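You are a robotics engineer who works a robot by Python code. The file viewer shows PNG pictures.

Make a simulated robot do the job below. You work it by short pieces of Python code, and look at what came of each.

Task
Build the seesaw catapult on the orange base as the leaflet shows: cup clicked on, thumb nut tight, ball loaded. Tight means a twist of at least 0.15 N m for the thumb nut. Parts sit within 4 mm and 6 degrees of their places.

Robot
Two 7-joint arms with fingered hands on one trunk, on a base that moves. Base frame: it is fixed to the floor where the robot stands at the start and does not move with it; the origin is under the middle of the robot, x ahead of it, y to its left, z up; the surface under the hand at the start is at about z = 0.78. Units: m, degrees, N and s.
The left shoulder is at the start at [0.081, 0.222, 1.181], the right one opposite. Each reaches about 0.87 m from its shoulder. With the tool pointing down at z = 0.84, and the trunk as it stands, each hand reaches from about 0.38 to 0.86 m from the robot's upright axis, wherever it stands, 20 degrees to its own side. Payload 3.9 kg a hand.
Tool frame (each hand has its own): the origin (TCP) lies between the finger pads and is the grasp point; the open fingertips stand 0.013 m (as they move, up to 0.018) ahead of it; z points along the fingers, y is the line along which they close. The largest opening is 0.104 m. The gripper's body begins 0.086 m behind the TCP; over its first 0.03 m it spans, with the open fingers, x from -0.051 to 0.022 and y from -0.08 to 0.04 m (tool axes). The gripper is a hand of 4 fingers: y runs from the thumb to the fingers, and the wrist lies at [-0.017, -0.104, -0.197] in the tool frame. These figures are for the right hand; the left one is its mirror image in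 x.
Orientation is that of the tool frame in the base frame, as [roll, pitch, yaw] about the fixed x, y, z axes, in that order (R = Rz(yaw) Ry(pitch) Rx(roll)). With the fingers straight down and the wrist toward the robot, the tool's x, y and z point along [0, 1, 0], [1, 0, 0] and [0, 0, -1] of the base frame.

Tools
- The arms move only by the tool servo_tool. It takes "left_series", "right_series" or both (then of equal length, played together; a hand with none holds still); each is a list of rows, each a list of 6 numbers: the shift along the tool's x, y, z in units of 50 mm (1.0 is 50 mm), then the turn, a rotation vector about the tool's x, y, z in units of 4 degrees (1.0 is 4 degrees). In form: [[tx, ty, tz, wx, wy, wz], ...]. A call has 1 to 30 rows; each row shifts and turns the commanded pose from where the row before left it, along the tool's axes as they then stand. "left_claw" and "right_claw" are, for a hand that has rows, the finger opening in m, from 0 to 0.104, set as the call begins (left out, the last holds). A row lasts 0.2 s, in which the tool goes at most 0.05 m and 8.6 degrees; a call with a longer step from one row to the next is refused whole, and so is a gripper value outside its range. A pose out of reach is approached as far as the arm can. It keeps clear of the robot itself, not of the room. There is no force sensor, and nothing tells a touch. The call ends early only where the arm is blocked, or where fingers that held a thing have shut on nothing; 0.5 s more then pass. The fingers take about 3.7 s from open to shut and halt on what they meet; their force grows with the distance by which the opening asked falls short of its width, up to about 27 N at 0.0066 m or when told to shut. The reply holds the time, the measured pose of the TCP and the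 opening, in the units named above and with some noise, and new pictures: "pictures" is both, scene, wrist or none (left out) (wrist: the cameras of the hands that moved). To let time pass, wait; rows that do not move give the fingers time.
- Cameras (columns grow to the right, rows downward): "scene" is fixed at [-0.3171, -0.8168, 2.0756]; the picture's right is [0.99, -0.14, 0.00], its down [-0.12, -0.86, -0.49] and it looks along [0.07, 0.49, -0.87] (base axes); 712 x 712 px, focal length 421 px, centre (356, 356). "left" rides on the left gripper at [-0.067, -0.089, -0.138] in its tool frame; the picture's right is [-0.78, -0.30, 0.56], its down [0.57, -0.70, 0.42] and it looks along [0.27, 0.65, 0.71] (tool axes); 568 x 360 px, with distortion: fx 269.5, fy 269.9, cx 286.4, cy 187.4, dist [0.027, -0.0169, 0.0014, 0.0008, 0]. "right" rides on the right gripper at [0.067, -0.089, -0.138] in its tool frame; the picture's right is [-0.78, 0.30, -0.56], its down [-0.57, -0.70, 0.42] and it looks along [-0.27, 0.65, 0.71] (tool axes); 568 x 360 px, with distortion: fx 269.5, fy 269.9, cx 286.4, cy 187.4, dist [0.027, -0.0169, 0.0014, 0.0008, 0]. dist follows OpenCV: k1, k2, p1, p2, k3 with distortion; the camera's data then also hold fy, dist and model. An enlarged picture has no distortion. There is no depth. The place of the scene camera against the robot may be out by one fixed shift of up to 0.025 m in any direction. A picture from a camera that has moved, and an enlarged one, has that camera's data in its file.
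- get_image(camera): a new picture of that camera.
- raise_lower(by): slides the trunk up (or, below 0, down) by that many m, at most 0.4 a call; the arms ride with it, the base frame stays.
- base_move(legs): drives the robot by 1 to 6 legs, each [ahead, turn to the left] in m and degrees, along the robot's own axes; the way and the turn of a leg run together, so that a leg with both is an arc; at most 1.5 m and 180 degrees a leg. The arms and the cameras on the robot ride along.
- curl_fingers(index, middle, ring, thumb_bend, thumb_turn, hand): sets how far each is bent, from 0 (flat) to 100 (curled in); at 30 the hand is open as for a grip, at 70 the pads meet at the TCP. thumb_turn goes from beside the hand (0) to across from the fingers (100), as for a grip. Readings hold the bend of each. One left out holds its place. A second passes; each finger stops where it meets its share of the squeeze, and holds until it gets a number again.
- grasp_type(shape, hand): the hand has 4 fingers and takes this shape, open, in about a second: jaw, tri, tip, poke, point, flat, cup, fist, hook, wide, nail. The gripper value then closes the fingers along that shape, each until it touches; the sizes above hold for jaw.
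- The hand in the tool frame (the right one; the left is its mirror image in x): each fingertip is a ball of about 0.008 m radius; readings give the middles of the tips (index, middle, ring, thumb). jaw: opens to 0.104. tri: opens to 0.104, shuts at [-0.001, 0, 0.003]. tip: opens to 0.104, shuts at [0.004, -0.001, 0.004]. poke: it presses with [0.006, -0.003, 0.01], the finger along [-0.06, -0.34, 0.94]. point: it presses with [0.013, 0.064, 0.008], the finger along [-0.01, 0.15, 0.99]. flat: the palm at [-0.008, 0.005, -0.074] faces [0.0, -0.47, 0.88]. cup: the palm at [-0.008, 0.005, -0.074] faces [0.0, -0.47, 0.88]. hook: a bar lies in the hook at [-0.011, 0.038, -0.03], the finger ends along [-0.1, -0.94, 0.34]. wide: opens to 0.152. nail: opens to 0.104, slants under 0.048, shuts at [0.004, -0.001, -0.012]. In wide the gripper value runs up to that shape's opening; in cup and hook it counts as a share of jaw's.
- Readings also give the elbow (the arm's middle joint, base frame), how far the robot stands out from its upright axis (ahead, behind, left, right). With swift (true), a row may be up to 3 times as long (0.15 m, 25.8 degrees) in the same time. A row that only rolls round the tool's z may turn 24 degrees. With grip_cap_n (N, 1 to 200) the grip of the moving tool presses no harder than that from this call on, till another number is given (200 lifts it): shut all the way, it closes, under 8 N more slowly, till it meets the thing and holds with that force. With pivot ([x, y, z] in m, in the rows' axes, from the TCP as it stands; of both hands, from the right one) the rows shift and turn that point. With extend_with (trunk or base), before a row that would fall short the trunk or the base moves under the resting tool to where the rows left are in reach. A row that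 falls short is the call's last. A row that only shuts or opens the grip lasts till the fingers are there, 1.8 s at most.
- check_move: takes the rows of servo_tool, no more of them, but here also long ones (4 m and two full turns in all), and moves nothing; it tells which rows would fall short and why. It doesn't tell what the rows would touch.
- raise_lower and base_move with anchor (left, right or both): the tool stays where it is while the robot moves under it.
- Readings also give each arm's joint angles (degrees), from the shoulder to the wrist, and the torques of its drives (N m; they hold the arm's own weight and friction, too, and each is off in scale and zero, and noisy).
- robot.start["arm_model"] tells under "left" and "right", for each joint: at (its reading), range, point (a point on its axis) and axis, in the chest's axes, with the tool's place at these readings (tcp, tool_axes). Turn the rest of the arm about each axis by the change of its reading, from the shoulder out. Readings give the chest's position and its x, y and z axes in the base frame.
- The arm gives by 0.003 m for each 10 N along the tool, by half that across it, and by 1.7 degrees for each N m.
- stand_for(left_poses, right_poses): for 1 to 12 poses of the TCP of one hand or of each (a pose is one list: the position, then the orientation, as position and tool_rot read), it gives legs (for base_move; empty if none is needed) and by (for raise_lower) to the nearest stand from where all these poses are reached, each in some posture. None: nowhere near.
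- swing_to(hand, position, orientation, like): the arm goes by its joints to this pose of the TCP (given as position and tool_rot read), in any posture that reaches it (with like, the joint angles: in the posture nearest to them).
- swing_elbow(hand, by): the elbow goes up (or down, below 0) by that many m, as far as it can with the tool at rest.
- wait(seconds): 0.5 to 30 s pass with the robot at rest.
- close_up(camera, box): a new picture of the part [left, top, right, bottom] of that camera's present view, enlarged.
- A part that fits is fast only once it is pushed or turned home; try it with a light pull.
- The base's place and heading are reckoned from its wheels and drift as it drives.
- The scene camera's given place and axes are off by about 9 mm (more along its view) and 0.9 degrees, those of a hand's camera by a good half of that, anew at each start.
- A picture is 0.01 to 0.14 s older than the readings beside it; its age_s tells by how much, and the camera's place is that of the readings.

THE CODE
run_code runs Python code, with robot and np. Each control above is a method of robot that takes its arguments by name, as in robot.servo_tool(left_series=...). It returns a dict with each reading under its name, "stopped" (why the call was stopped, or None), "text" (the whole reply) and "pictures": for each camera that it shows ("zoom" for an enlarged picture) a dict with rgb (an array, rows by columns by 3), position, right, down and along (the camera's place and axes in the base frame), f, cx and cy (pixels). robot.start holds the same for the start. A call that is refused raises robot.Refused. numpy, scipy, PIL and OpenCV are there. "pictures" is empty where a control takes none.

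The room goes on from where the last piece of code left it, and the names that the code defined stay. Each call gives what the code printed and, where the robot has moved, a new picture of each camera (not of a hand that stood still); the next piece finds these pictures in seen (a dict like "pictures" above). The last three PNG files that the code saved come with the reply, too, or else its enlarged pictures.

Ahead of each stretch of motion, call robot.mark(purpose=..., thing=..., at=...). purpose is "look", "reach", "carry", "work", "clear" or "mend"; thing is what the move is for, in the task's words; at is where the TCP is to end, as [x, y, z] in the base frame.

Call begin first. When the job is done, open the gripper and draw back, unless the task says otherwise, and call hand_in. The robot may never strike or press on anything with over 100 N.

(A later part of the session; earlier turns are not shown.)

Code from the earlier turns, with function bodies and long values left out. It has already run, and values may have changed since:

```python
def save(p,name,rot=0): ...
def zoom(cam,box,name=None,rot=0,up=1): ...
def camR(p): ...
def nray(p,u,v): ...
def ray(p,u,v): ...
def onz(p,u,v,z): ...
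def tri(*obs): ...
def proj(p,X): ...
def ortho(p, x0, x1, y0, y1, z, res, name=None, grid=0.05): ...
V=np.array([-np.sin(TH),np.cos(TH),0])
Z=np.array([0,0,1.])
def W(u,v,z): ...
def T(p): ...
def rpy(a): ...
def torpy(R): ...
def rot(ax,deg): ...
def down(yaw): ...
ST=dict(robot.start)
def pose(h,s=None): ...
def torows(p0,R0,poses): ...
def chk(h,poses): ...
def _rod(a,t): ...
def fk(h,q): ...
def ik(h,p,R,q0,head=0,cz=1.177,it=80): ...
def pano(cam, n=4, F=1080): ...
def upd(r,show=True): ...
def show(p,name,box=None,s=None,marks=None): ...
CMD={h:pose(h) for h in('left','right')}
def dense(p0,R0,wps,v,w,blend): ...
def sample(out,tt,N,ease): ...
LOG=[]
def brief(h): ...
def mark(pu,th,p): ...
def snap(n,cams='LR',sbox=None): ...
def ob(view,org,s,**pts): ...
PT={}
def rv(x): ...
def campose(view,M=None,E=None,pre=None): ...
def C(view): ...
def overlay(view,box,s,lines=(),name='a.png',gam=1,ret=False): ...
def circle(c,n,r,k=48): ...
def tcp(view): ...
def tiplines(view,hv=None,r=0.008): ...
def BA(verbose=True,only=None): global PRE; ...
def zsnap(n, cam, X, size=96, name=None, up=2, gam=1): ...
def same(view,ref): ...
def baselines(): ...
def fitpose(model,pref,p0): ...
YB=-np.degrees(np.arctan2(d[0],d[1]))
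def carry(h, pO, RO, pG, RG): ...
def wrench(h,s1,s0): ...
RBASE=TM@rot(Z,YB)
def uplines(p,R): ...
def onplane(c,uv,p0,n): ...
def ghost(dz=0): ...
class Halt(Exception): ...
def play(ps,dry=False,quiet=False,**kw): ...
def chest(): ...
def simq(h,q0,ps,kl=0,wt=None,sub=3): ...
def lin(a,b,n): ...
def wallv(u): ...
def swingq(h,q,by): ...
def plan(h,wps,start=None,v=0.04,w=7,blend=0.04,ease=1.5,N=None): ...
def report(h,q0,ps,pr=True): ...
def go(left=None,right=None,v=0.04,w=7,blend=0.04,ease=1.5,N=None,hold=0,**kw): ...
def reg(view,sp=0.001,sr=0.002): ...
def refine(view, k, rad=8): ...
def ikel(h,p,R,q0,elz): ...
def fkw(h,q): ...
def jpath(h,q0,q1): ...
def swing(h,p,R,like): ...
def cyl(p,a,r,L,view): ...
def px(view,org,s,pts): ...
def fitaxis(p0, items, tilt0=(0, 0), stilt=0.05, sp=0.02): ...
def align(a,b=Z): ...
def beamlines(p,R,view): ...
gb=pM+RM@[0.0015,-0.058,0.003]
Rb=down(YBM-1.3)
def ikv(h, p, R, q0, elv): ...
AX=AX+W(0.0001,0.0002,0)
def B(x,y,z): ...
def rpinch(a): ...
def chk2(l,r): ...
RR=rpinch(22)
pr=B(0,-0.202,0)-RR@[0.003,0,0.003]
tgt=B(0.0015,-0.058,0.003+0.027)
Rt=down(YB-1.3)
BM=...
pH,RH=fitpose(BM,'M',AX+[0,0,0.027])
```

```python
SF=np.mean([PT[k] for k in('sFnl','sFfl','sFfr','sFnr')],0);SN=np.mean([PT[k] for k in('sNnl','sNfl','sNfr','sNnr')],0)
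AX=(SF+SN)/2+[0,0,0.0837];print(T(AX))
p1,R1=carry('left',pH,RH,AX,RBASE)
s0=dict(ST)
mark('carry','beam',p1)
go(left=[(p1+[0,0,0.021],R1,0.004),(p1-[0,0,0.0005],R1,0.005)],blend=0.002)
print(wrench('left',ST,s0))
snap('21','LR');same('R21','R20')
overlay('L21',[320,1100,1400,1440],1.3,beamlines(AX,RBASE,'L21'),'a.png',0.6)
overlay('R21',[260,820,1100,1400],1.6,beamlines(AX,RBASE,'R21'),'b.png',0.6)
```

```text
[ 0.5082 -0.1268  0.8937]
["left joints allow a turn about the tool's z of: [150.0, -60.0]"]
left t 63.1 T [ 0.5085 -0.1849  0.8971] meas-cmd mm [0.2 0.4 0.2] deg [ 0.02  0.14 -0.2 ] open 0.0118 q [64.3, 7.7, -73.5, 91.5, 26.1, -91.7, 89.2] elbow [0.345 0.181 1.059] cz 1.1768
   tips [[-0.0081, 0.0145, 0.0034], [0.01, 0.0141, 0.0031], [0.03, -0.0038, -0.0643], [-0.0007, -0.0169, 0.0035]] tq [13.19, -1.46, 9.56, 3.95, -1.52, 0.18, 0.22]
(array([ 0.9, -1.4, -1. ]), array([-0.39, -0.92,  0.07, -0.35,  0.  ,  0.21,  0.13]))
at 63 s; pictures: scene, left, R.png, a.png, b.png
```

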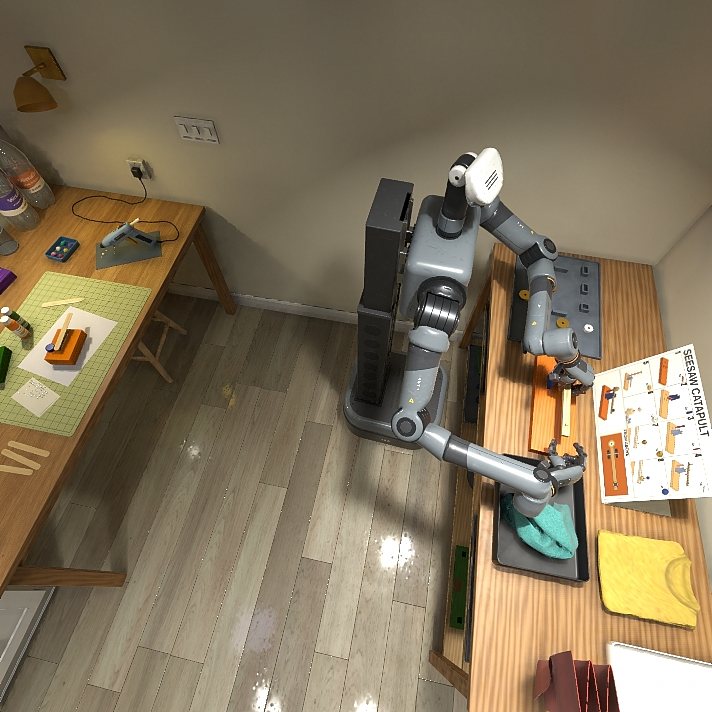

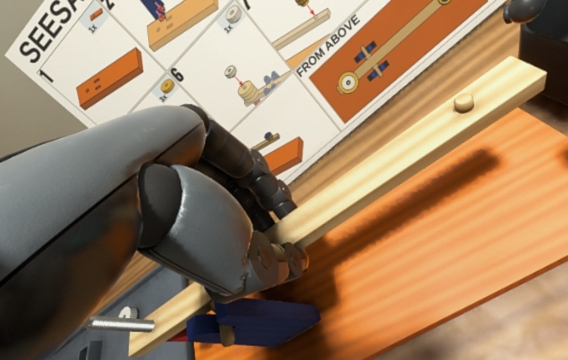

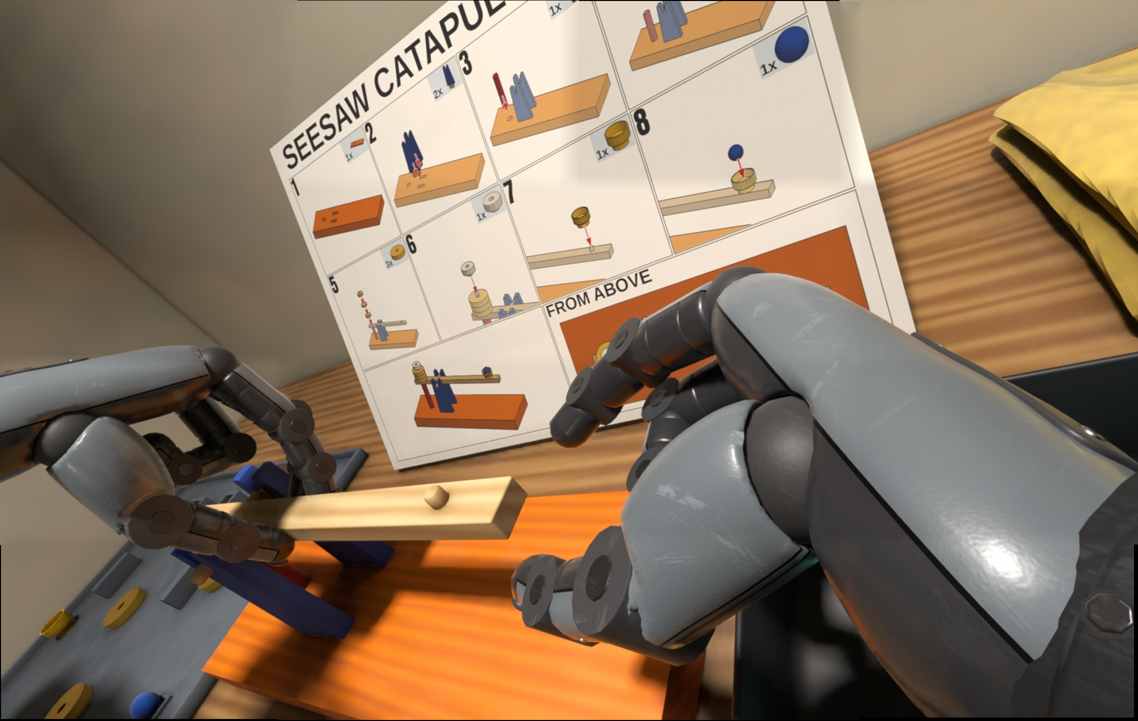

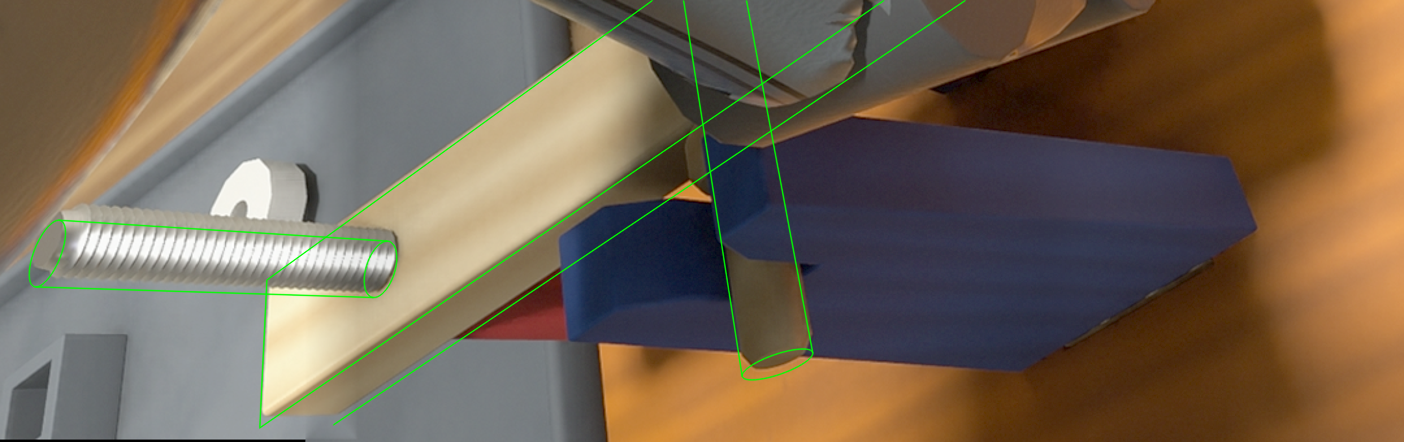

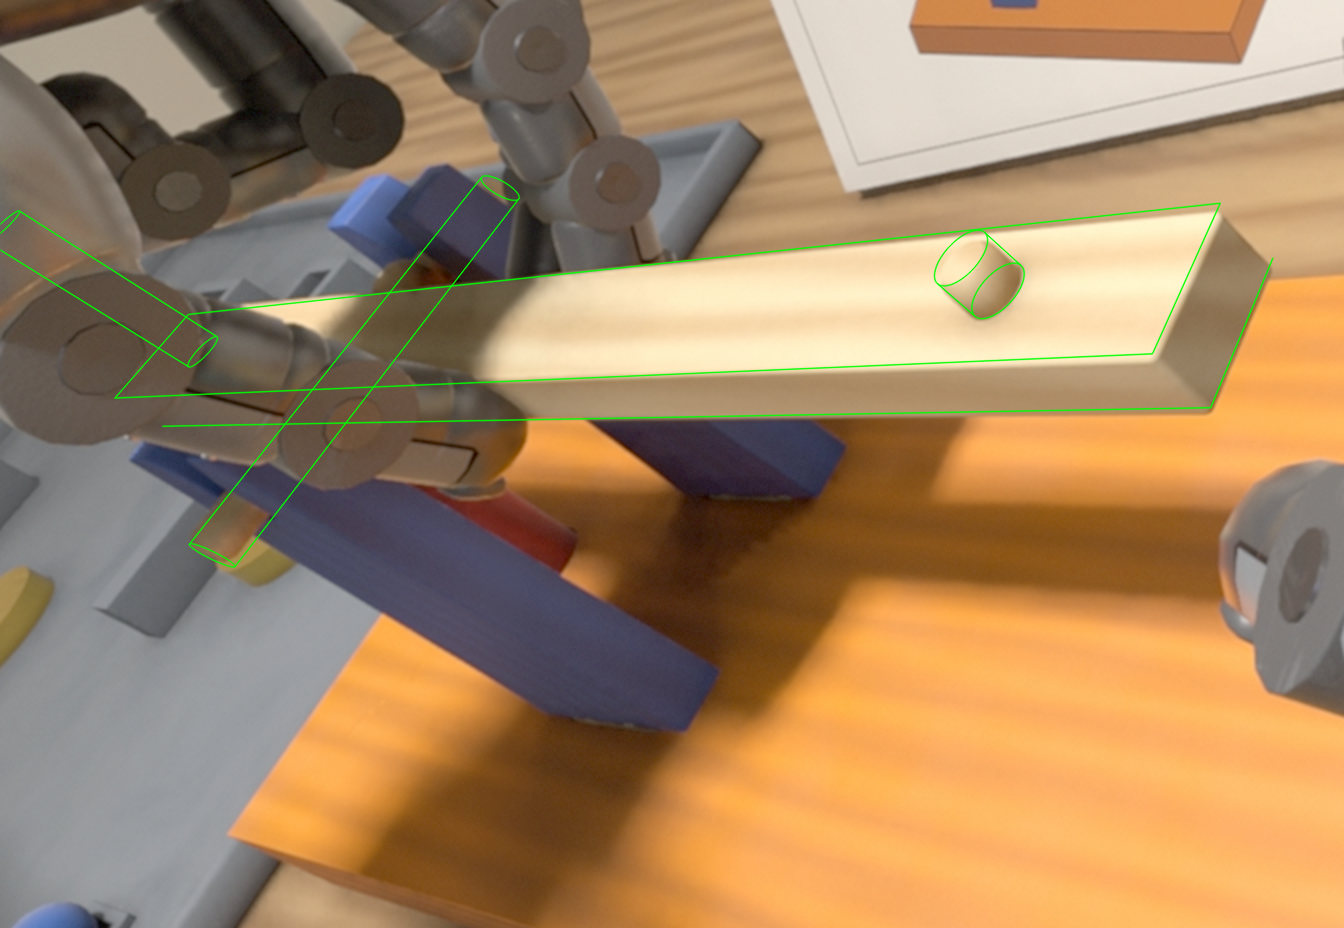

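```python
RR=rpinch(22)@rot(Z,14);mid=np.array([0.004,-0.001,0.0037]);pr=B(-0.0003,-0.2015,0.0005)-RR@mid
cam=dict(position=pr+RR@[0.067,-0.089,-0.138],right=RR@[-0.78,0.30,-0.56],down=RR@[-0.57,-0.70,0.42],along=RR@[-0.27,0.65,0.71],f=269.5,cx=286.4,cy=187.4)
print(proj(cam,[B(0,.062,.05),B(0,.062,.08),B(0,-.178,.03)]))
mark('reach','long end of the beam, to steady it',pr)
go(right=[(pr-0.016*RBASE[:,1],RR,0.012),(pr,RR,0.01)],blend=0.008,right_claw=0.032)
snap('22','R')
zsnap('S22','scene',pr,118)
zsnap('L22','left',pr,150)
overlay('R22',[900,760,1400,1300],2,beamlines(AX,RBASE,'R22')+tiplines('R22'),'a.png',0.7)
overlay('L22',[0,0,568,357],2,tiplines('L22','R22'),'b.png',0.7)
```

```text
[[ 42.401  259.272 ]
 [  6.2715 248.4734]
 [221.7891 226.8608]]
["right joints allow a turn about the tool's z of: [140.0, -100.0]"]
right t 64.6 T [ 0.5052 -0.3408  0.8917] meas-cmd mm [ 0.9 -7.5 -0.1] deg [ 0.03  0.24 -1.03] open 0.0352 q [-11.4, 52.2, 11.4, 103.3, 106.5, -56.1, 25.4] elbow [ 0.047 -0.458  1.005] cz 1.1769
   tips [[0.0091, 0.0245, 0.0047], [-0.0112, -0.003, -0.046], [-0.0295, -0.0066, -0.0538], [0.0001, -0.0246, 0.003]] tq [9.5, 7.87, 2.44, 9.33, 2.24, -0.57, -0.16]
at 65 s; pictures: scene, right, left, R.png, a.png, b.png
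```

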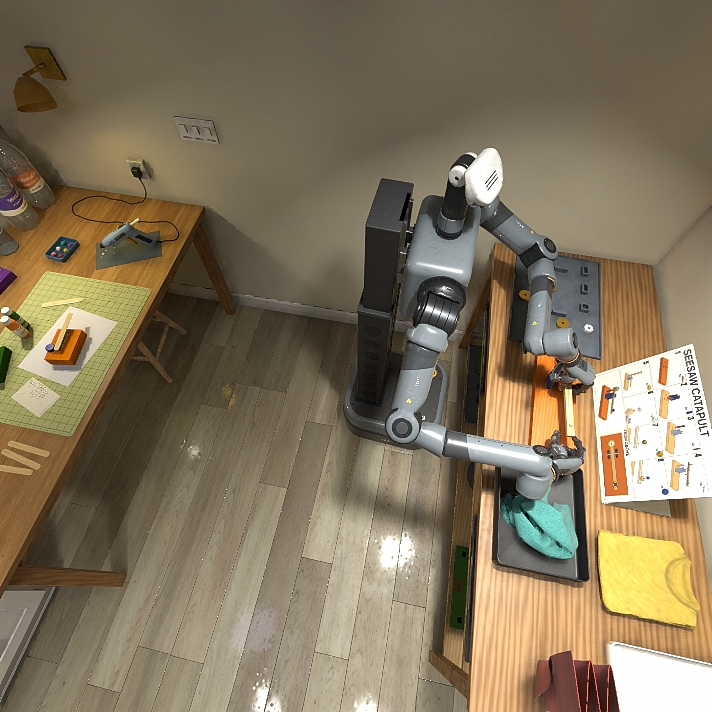

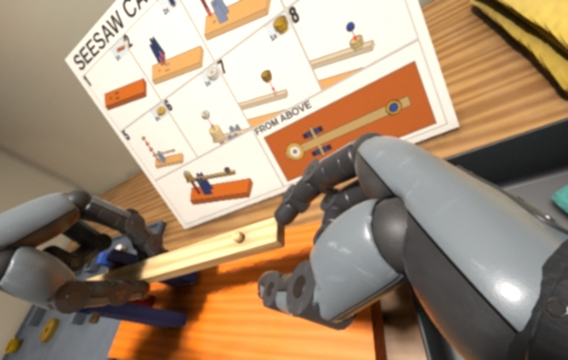

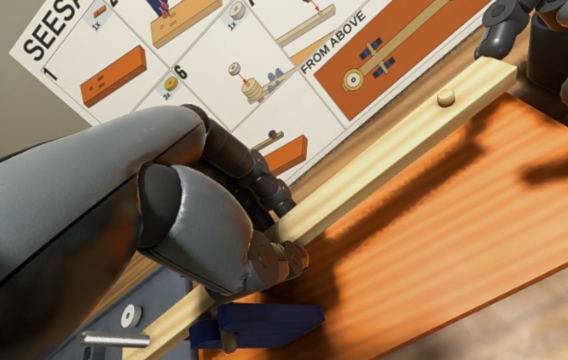

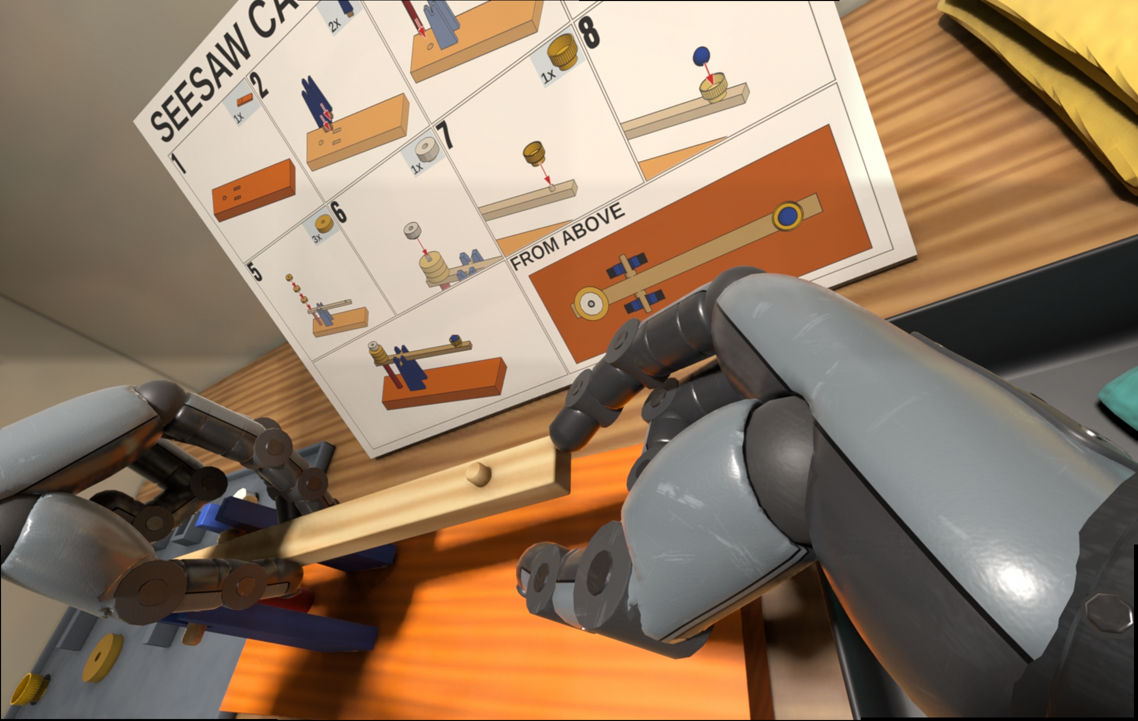

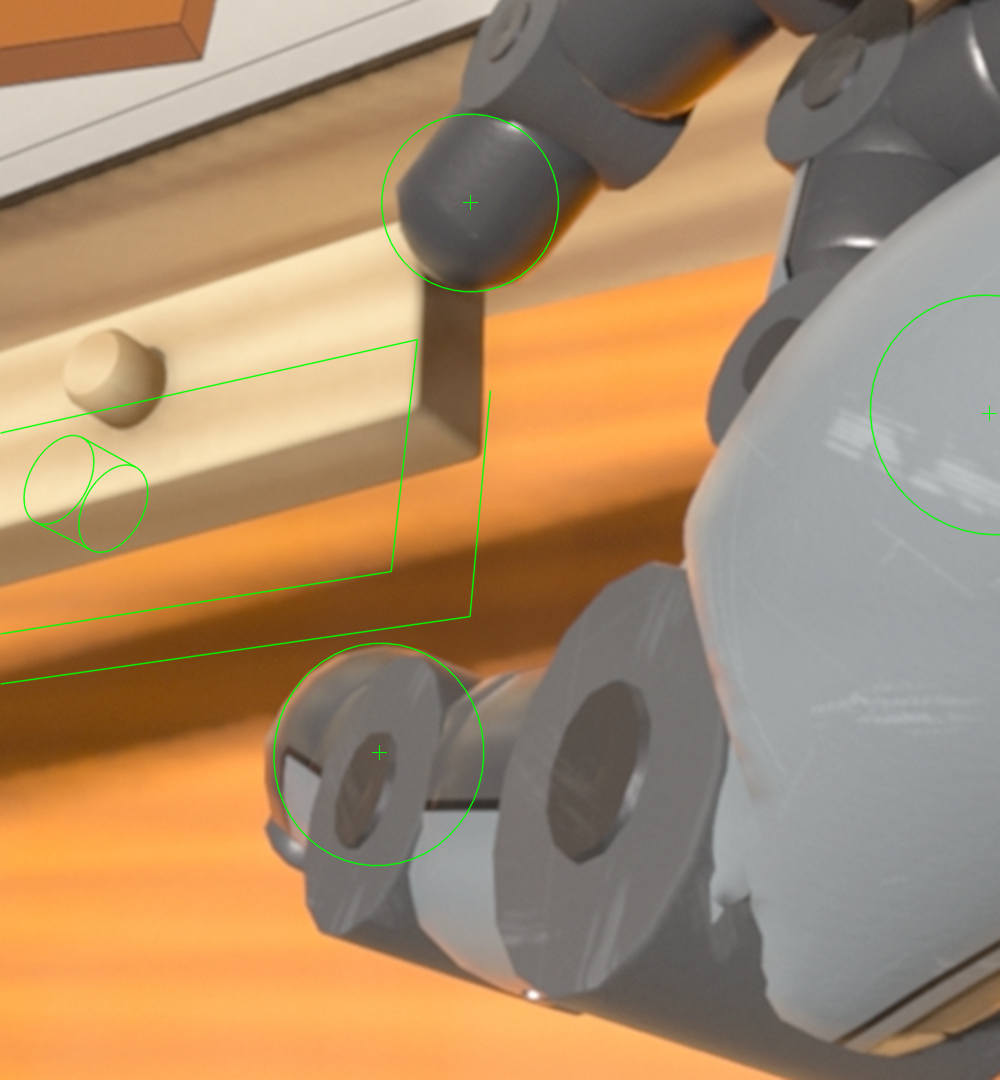

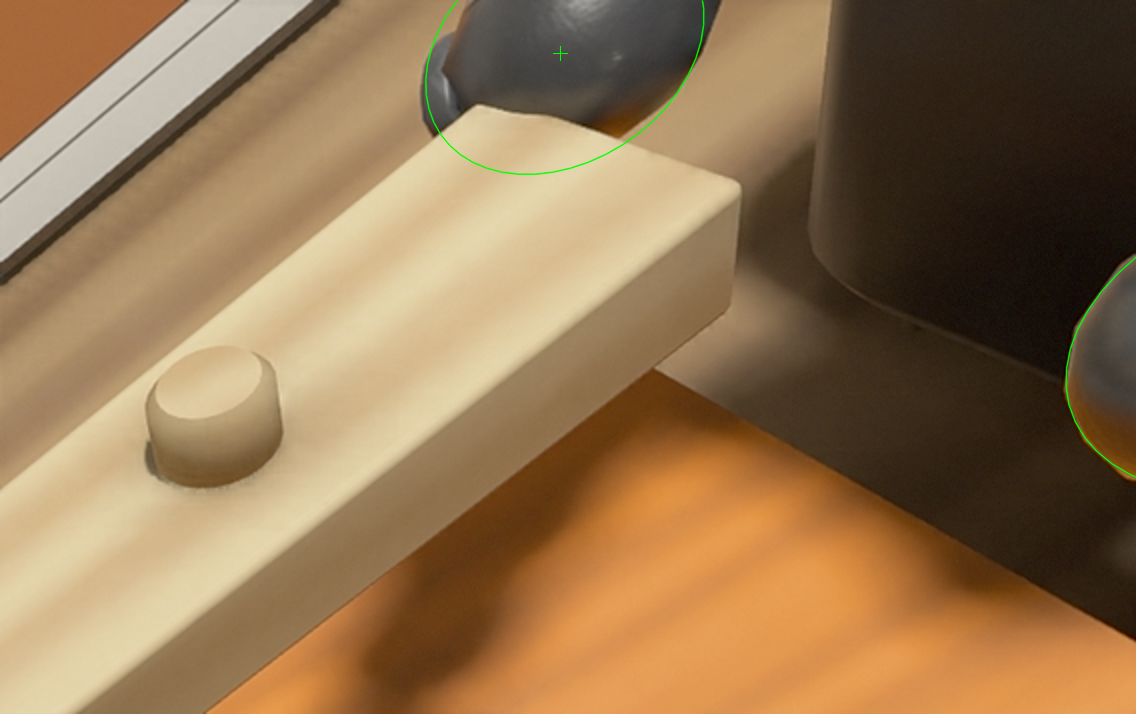

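```python
brief('left');print(ST['left_bend'],LOG[-2][1]['left_bend'],ST['robot x, y, heading'],ST['chest axes'])
print(wrench('left',ST,LOG[-2][1]),wrench('right',ST,LOG[-2][1]))
def basebox(): return [np.array([PT[k] for k in('bnl','bfl','bfr','bnr','bnl')])]
zsnap('S22','scene',B(0,-0.09,-0.06),130)
overlay('S22',[0,0,712,712],1.8,basebox()+uplines(SN,RBASE)+beamlines(AX,RBASE,'S22'),'a.png',0.7)
snap('22','L')
overlay('L22',[0,0,2276,1442],0.6,basebox()+uplines(SN,RBASE)+beamlines(AX,RBASE,'L22'),'L.png',0.7)
overlay('R22',[0,700,1600,1442],0.9,basebox()+uplines(SN,RBASE)+uplines(SF,RBASE),'R.png',0.7)
```

```text
left t 64.6 T [ 0.5099 -0.1821  0.8971] meas-cmd mm [1.6 3.1 0.2] deg [ 0.52 -0.08  0.3 ] open 0.0108 q [64.2, 8.0, -73.5, 91.6, 26.0, -92.1, 89.2] elbow [0.346 0.183 1.057] cz 1.1769
   tips [[-0.0073, 0.0147, 0.0046], [0.01, 0.0141, 0.0031], [0.03, -0.0038, -0.0643], [-0.0011, -0.0158, 0.0029]] tq [14.85, -5.7, 9.85, 7.15, -1.1, 2.62, 0.31]
[63.0, 66.0, 100.0, 64.0, 100.0] [65.0, 66.0, 100.0, 64.0, 100.0] [0.0001, -0.0036, -23.3] [[0.9191, -0.394, -0.0001], [0.394, 0.9191, 0.0007], [-0.0002, -0.0007, 1.0]]
(array([ -2.2, -10.2,  -0.2]), array([ 1.66, -4.24,  0.29,  3.2 ,  0.42,  2.44,  0.09])) (array([ 1.3, 12.1, -0.8]), array([ 2.34, -4.08, -3.35,  3.91,  1.62, -0.8 , -0.12]))
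at 65 s; pictures: a.png, L.png, R.png
```

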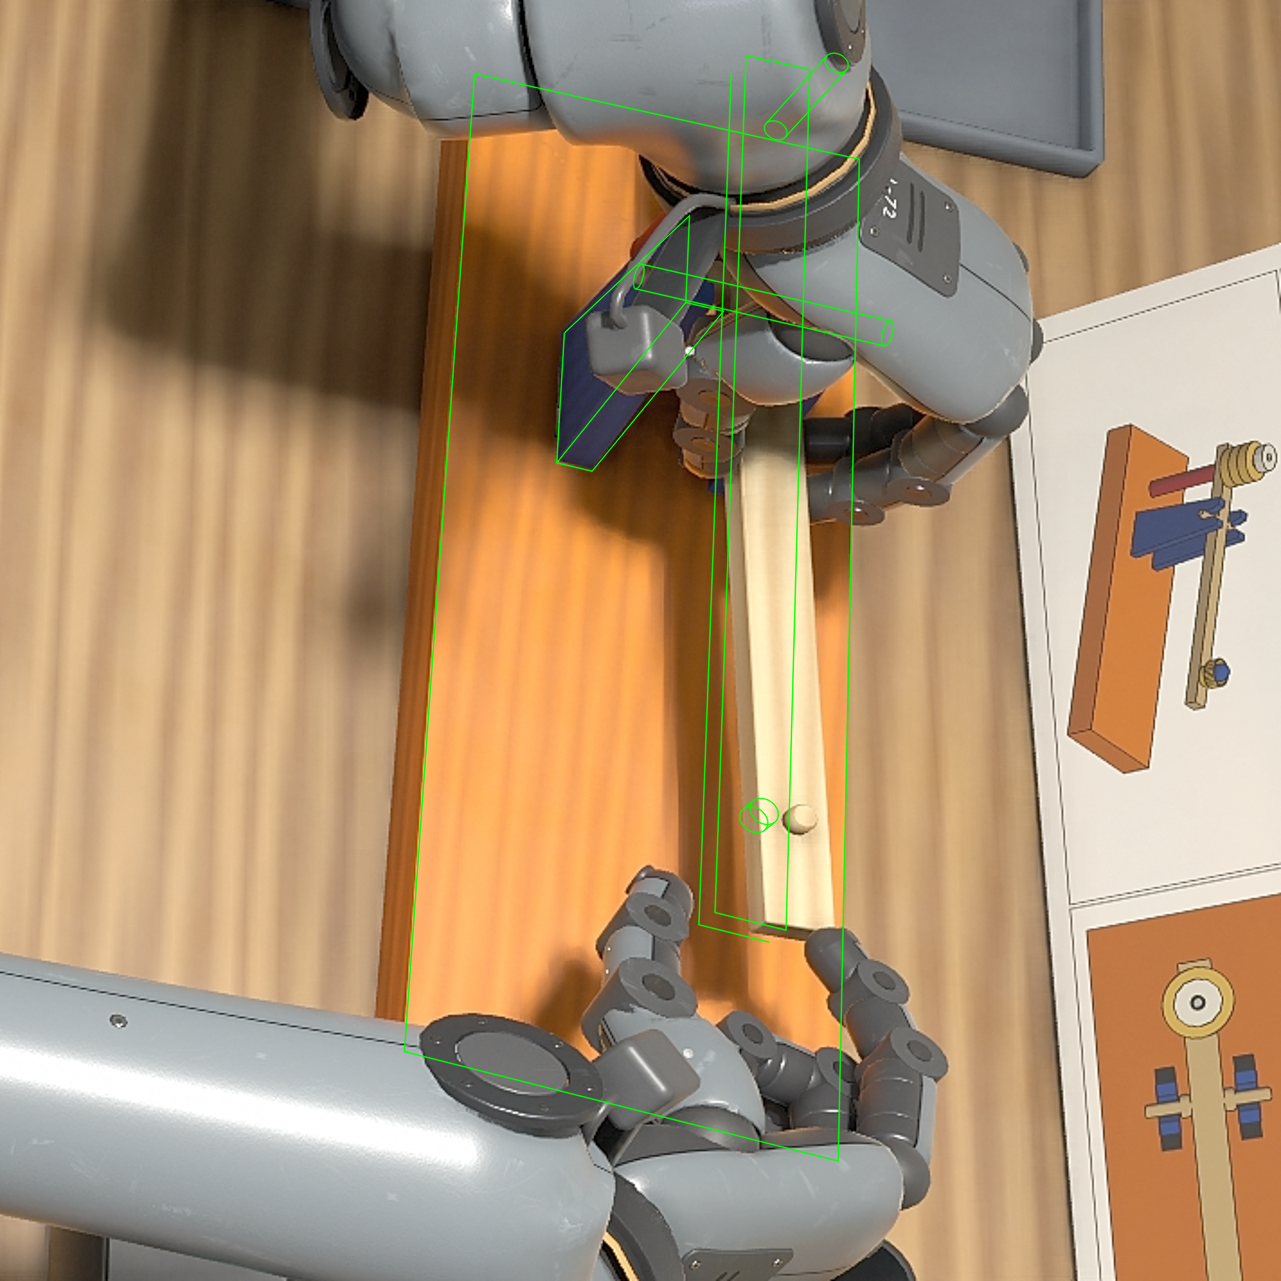

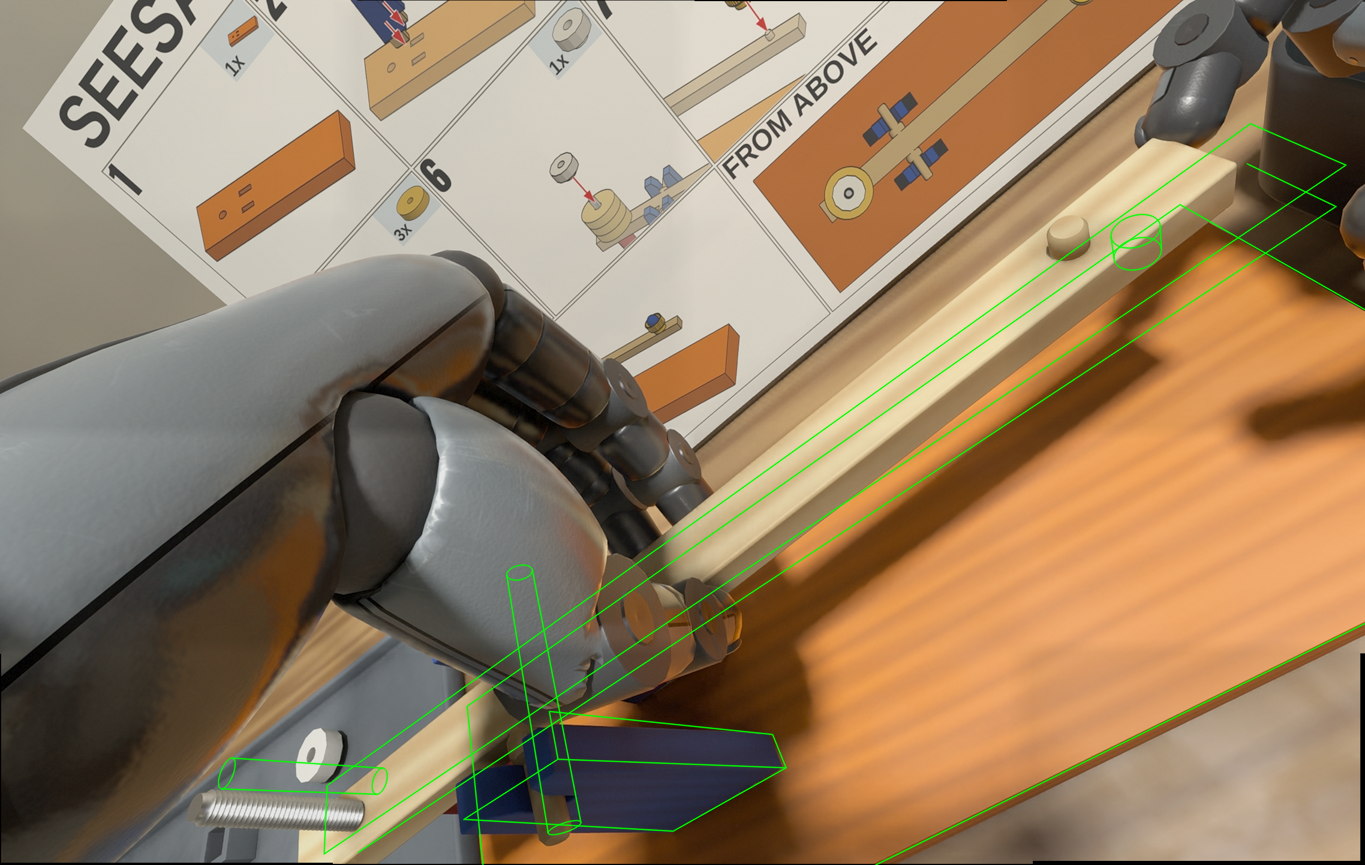

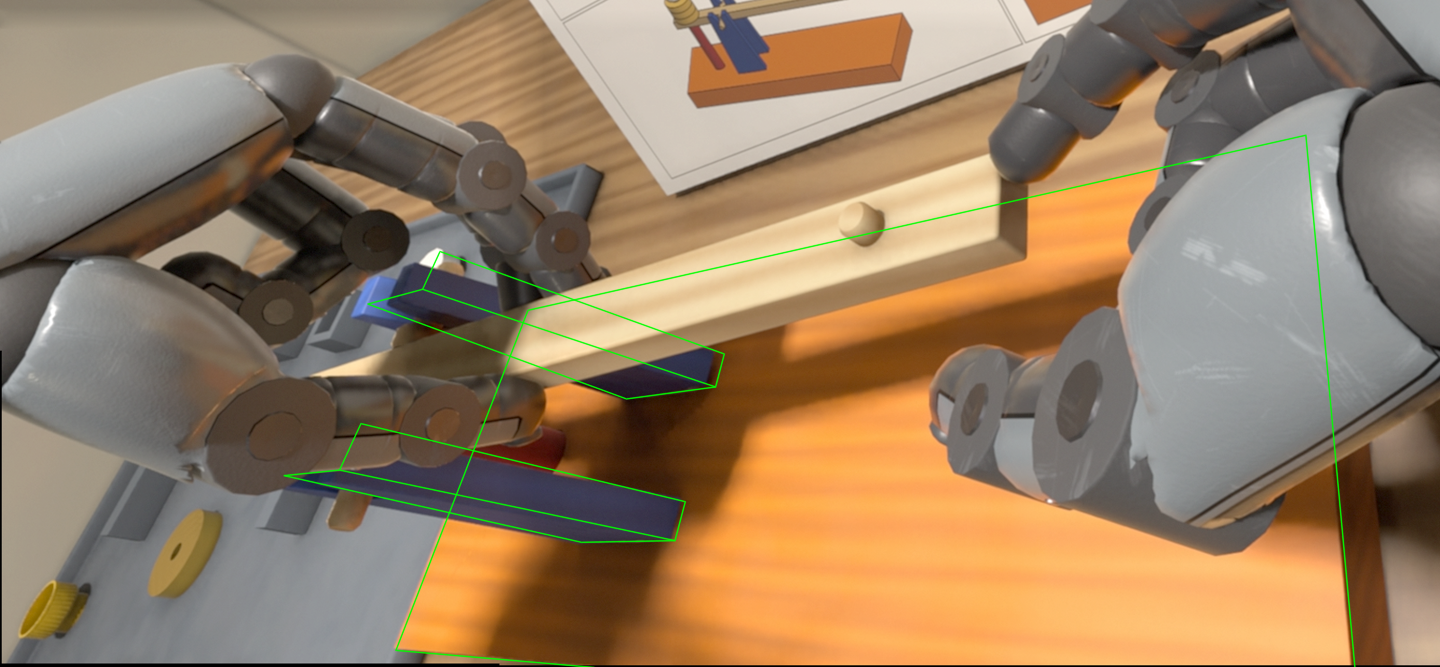

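```python
pb=pr-0.013*RBASE[:,1]
mark('mend','long end of the beam',pb)
go(right=[(pb,RR,0.008)],ease=1,hold=1,right_claw=0.056);brief('left')
zsnap('S23','scene',B(0,-0.09,-0.06),130)
overlay('S23',[250,100,600,620],2,uplines(SN,RBASE)+beamlines(AX,RBASE,'S23'),'a.png',0.7)
```

```text
["right joints allow a turn about the tool's z of: [140.0, -90.0]"]
right t 65.6 T [ 0.505  -0.3466  0.8912] meas-cmd mm [ 0.9 -0.4 -0.6] deg [ 0.22  0.16 -0.14] open 0.0585 q [-10.5, 52.0, 11.9, 101.3, 107.9, -58.1, 23.4] elbow [ 0.051 -0.456  1.002] cz 1.1769
   tips [[0.0097, 0.0343, 0.0036], [-0.0112, -0.003, -0.046], [-0.0295, -0.0066, -0.0538], [0.0003, -0.0369, 0.003]] tq [7.22, 11.93, 5.95, 4.9, 0.38, 0.23, -0.07]
left t 65.6 T [ 0.5101 -0.1853  0.8973] meas-cmd mm [ 1.8 -0.1  0.4] deg [0.02 0.04 0.1 ] open 0.0104 q [64.3, 7.5, -73.5, 91.2, 26.1, -91.8, 89.2] elbow [0.345 0.179 1.058] cz 1.1769
   tips [[-0.0073, 0.0147, 0.0046], [0.01, 0.0141, 0.0031], [0.03, -0.0038, -0.0643], [-0.0011, -0.0158, 0.0029]] tq [14.03, -0.97, 9.31, 4.23, -1.38, 0.12, 0.07]
at 66 s; pictures: scene, right, a.png
```

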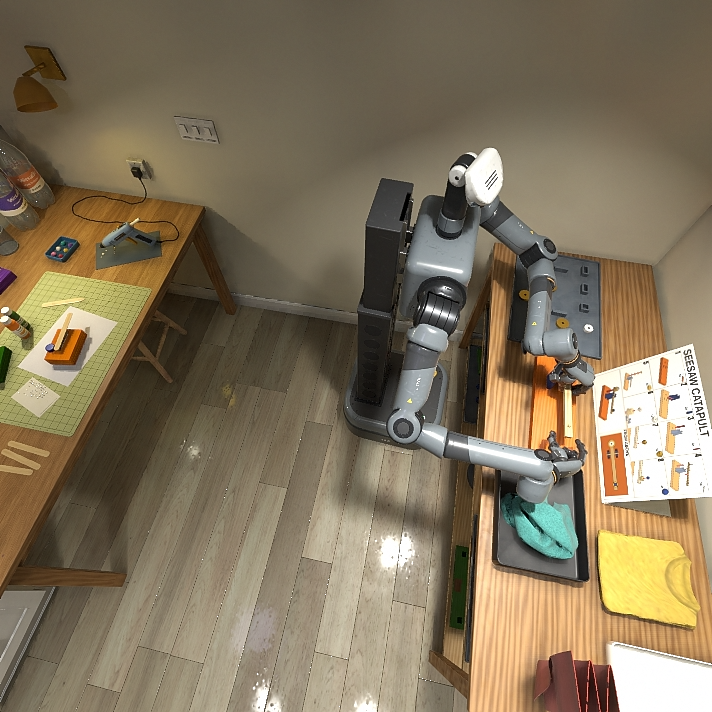

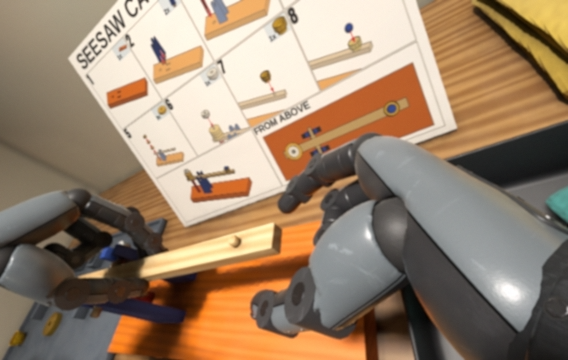

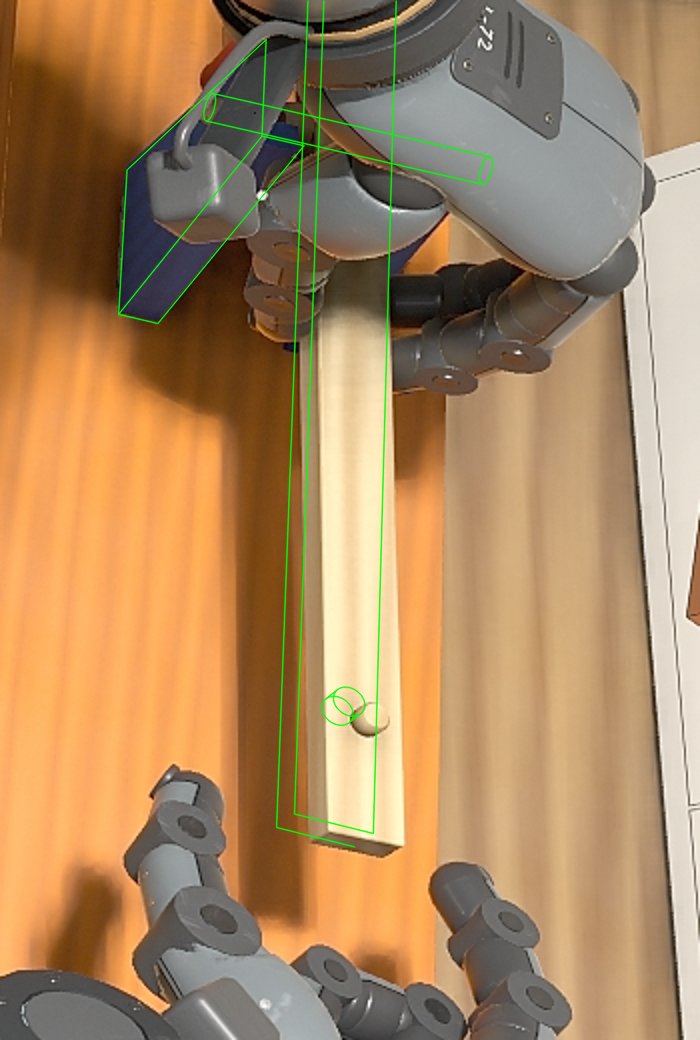

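```python
zsnap('R23','right',B(0,-0.2,0),130);zsnap('L23','left',B(0,-0.2,0),130)
overlay('R23',[0,0,568,357],2,[],'a.png',0.9);overlay('L23',[0,0,568,357],2,[],'b.png',0.9)
```

```text
at 66 s; pictures: a.png, b.png
```

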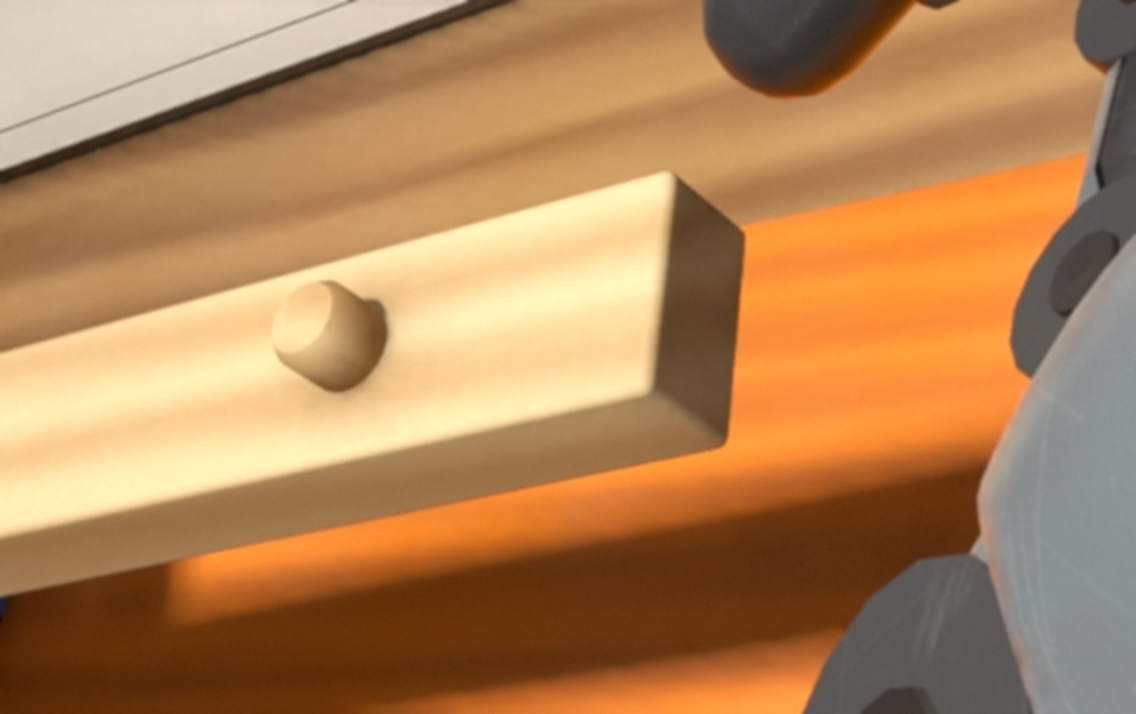

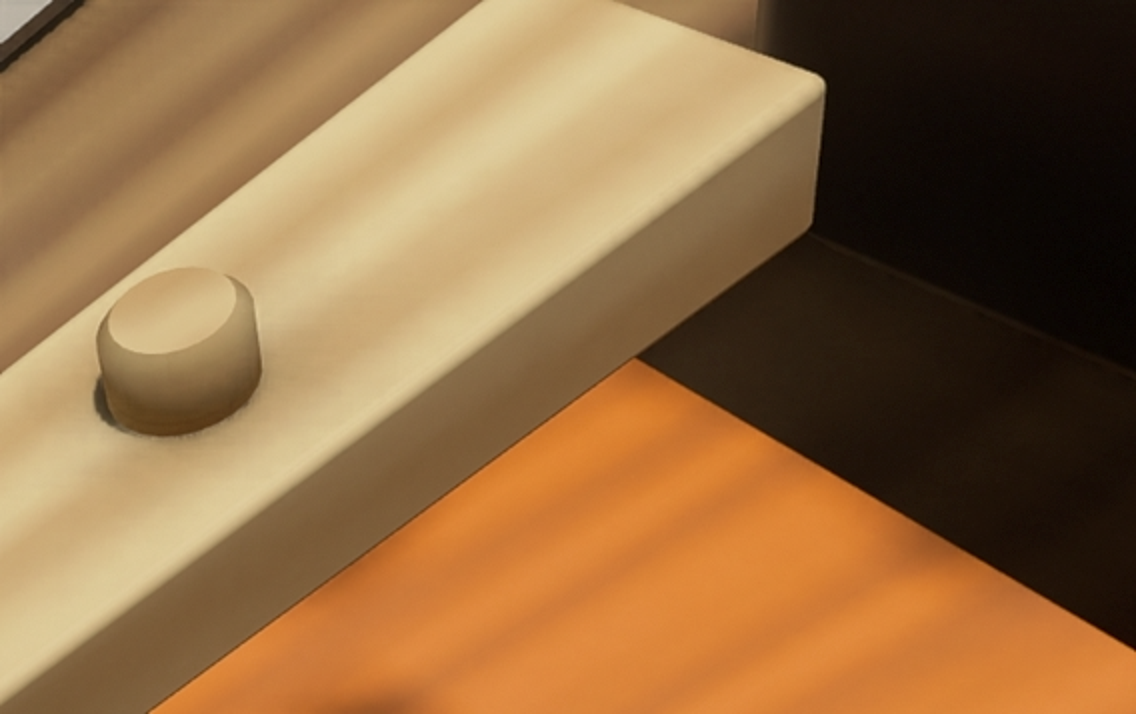

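```python
def trir(rs):
    A=np.zeros((3,3));b=np.zeros(3)
    for o,d in rs: M=np.eye(3)-np.outer(d,d);A+=M;b+=M@o
    x=np.linalg.solve(A,b);print('  miss mm',[round(float(np.linalg.norm(np.cross(x-o,d))*1000),2) for o,d in rs]);return x
def inB(X): return RBASE.T@(X-AX)
nr=trir(px('R23',(0,0),2,[(650,393)])+px('L23',(0,0),2,[(828,80)])+px('S23',(250,100),2,[(326,832)]));print(inB(nr))
pg=trir(px('R23',(0,0),2,[(302,317)])+px('L23',(0,0),2,[(172,311)]));print(inB(pg))
p,R=pose('right');print([inB(p+R@t) for t in ST['right_fingertips']])
```

```text
miss mm [1.19, 0.86, 0.33]
[-0.     -0.2112  0.0021]
  miss mm [1.27, 1.27]
[ 0.0083 -0.1791  0.0096]
[array([ 0.0362, -0.2162, -0.0029]), array([-0.0051, -0.2663,  0.0052]), array([-0.0131, -0.2798, -0.0076]), array([-0.0351, -0.2135,  0.005 ])]
at 66 s; pictures: none, as the robot has not moved
```

```python
p2=B(0.0088,-0.2022,-0.0027)-RR@mid
mark('reach','long end of the beam, to steady it',p2)
go(right=[(p2,RR,0.008)],ease=1,quiet=True)
go(right=[(p2,RR)],N=1,right_claw=0.0,grip_cap_n=12)
zsnap('R24','right',B(0,-0.2,0),160);zsnap('L24','left',B(0,-0.2,0),160)
overlay('R24',[0,0,568,357],2,[],'a.png',0.9);overlay('L24',[0,0,568,357],2,[],'b.png',0.9)
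p,R=pose('right');print([inB(p+R@t) for t in ST['right_fingertips']]);brief('left')
```

```text
["right joints allow a turn about the tool's z of: [140.0, -90.0]"]
right t 69.1 T [ 0.5128 -0.3334  0.887 ] meas-cmd mm [-0.6  0.7 -1.6] deg [ 0.11  0.18 -0.03] open 0.0138 q [-8.9, 51.6, 9.8, 101.5, 106.3, -56.7, 24.6] elbow [ 0.057 -0.453  1.003] cz 1.1769
   tips [[0.0081, 0.011, 0.0044], [-0.0104, -0.0031, -0.0522], [-0.0301, -0.0064, -0.0604], [-0.0003, -0.0194, 0.0033]] tq [6.89, 11.95, 6.16, 4.89, 0.17, 0.34, -0.02]
[array([ 0.0209, -0.2005, -0.0036]), array([ 0.0027, -0.2584,  0.0041]), array([-0.0053, -0.2728, -0.0098]), array([-0.0107, -0.2018, -0.0038])]
left t 69.1 T [ 0.5099 -0.1857  0.8973] meas-cmd mm [ 1.6 -0.4  0.4] deg [ 0.02  0.04 -0.1 ] open 0.0104 q [64.3, 7.5, -73.5, 91.2, 26.0, -91.7, 89.3] elbow [0.345 0.179 1.058] cz 1.1769
   tips [[-0.0073, 0.0147, 0.0046], [0.01, 0.0141, 0.0031], [0.03, -0.0038, -0.0643], [-0.0006, -0.0154, 0.0024]] tq [14.25, -0.79, 9.15, 3.76, -1.54, 0.02, 0.18]
at 69 s; pictures: scene, right, a.png, b.png
```

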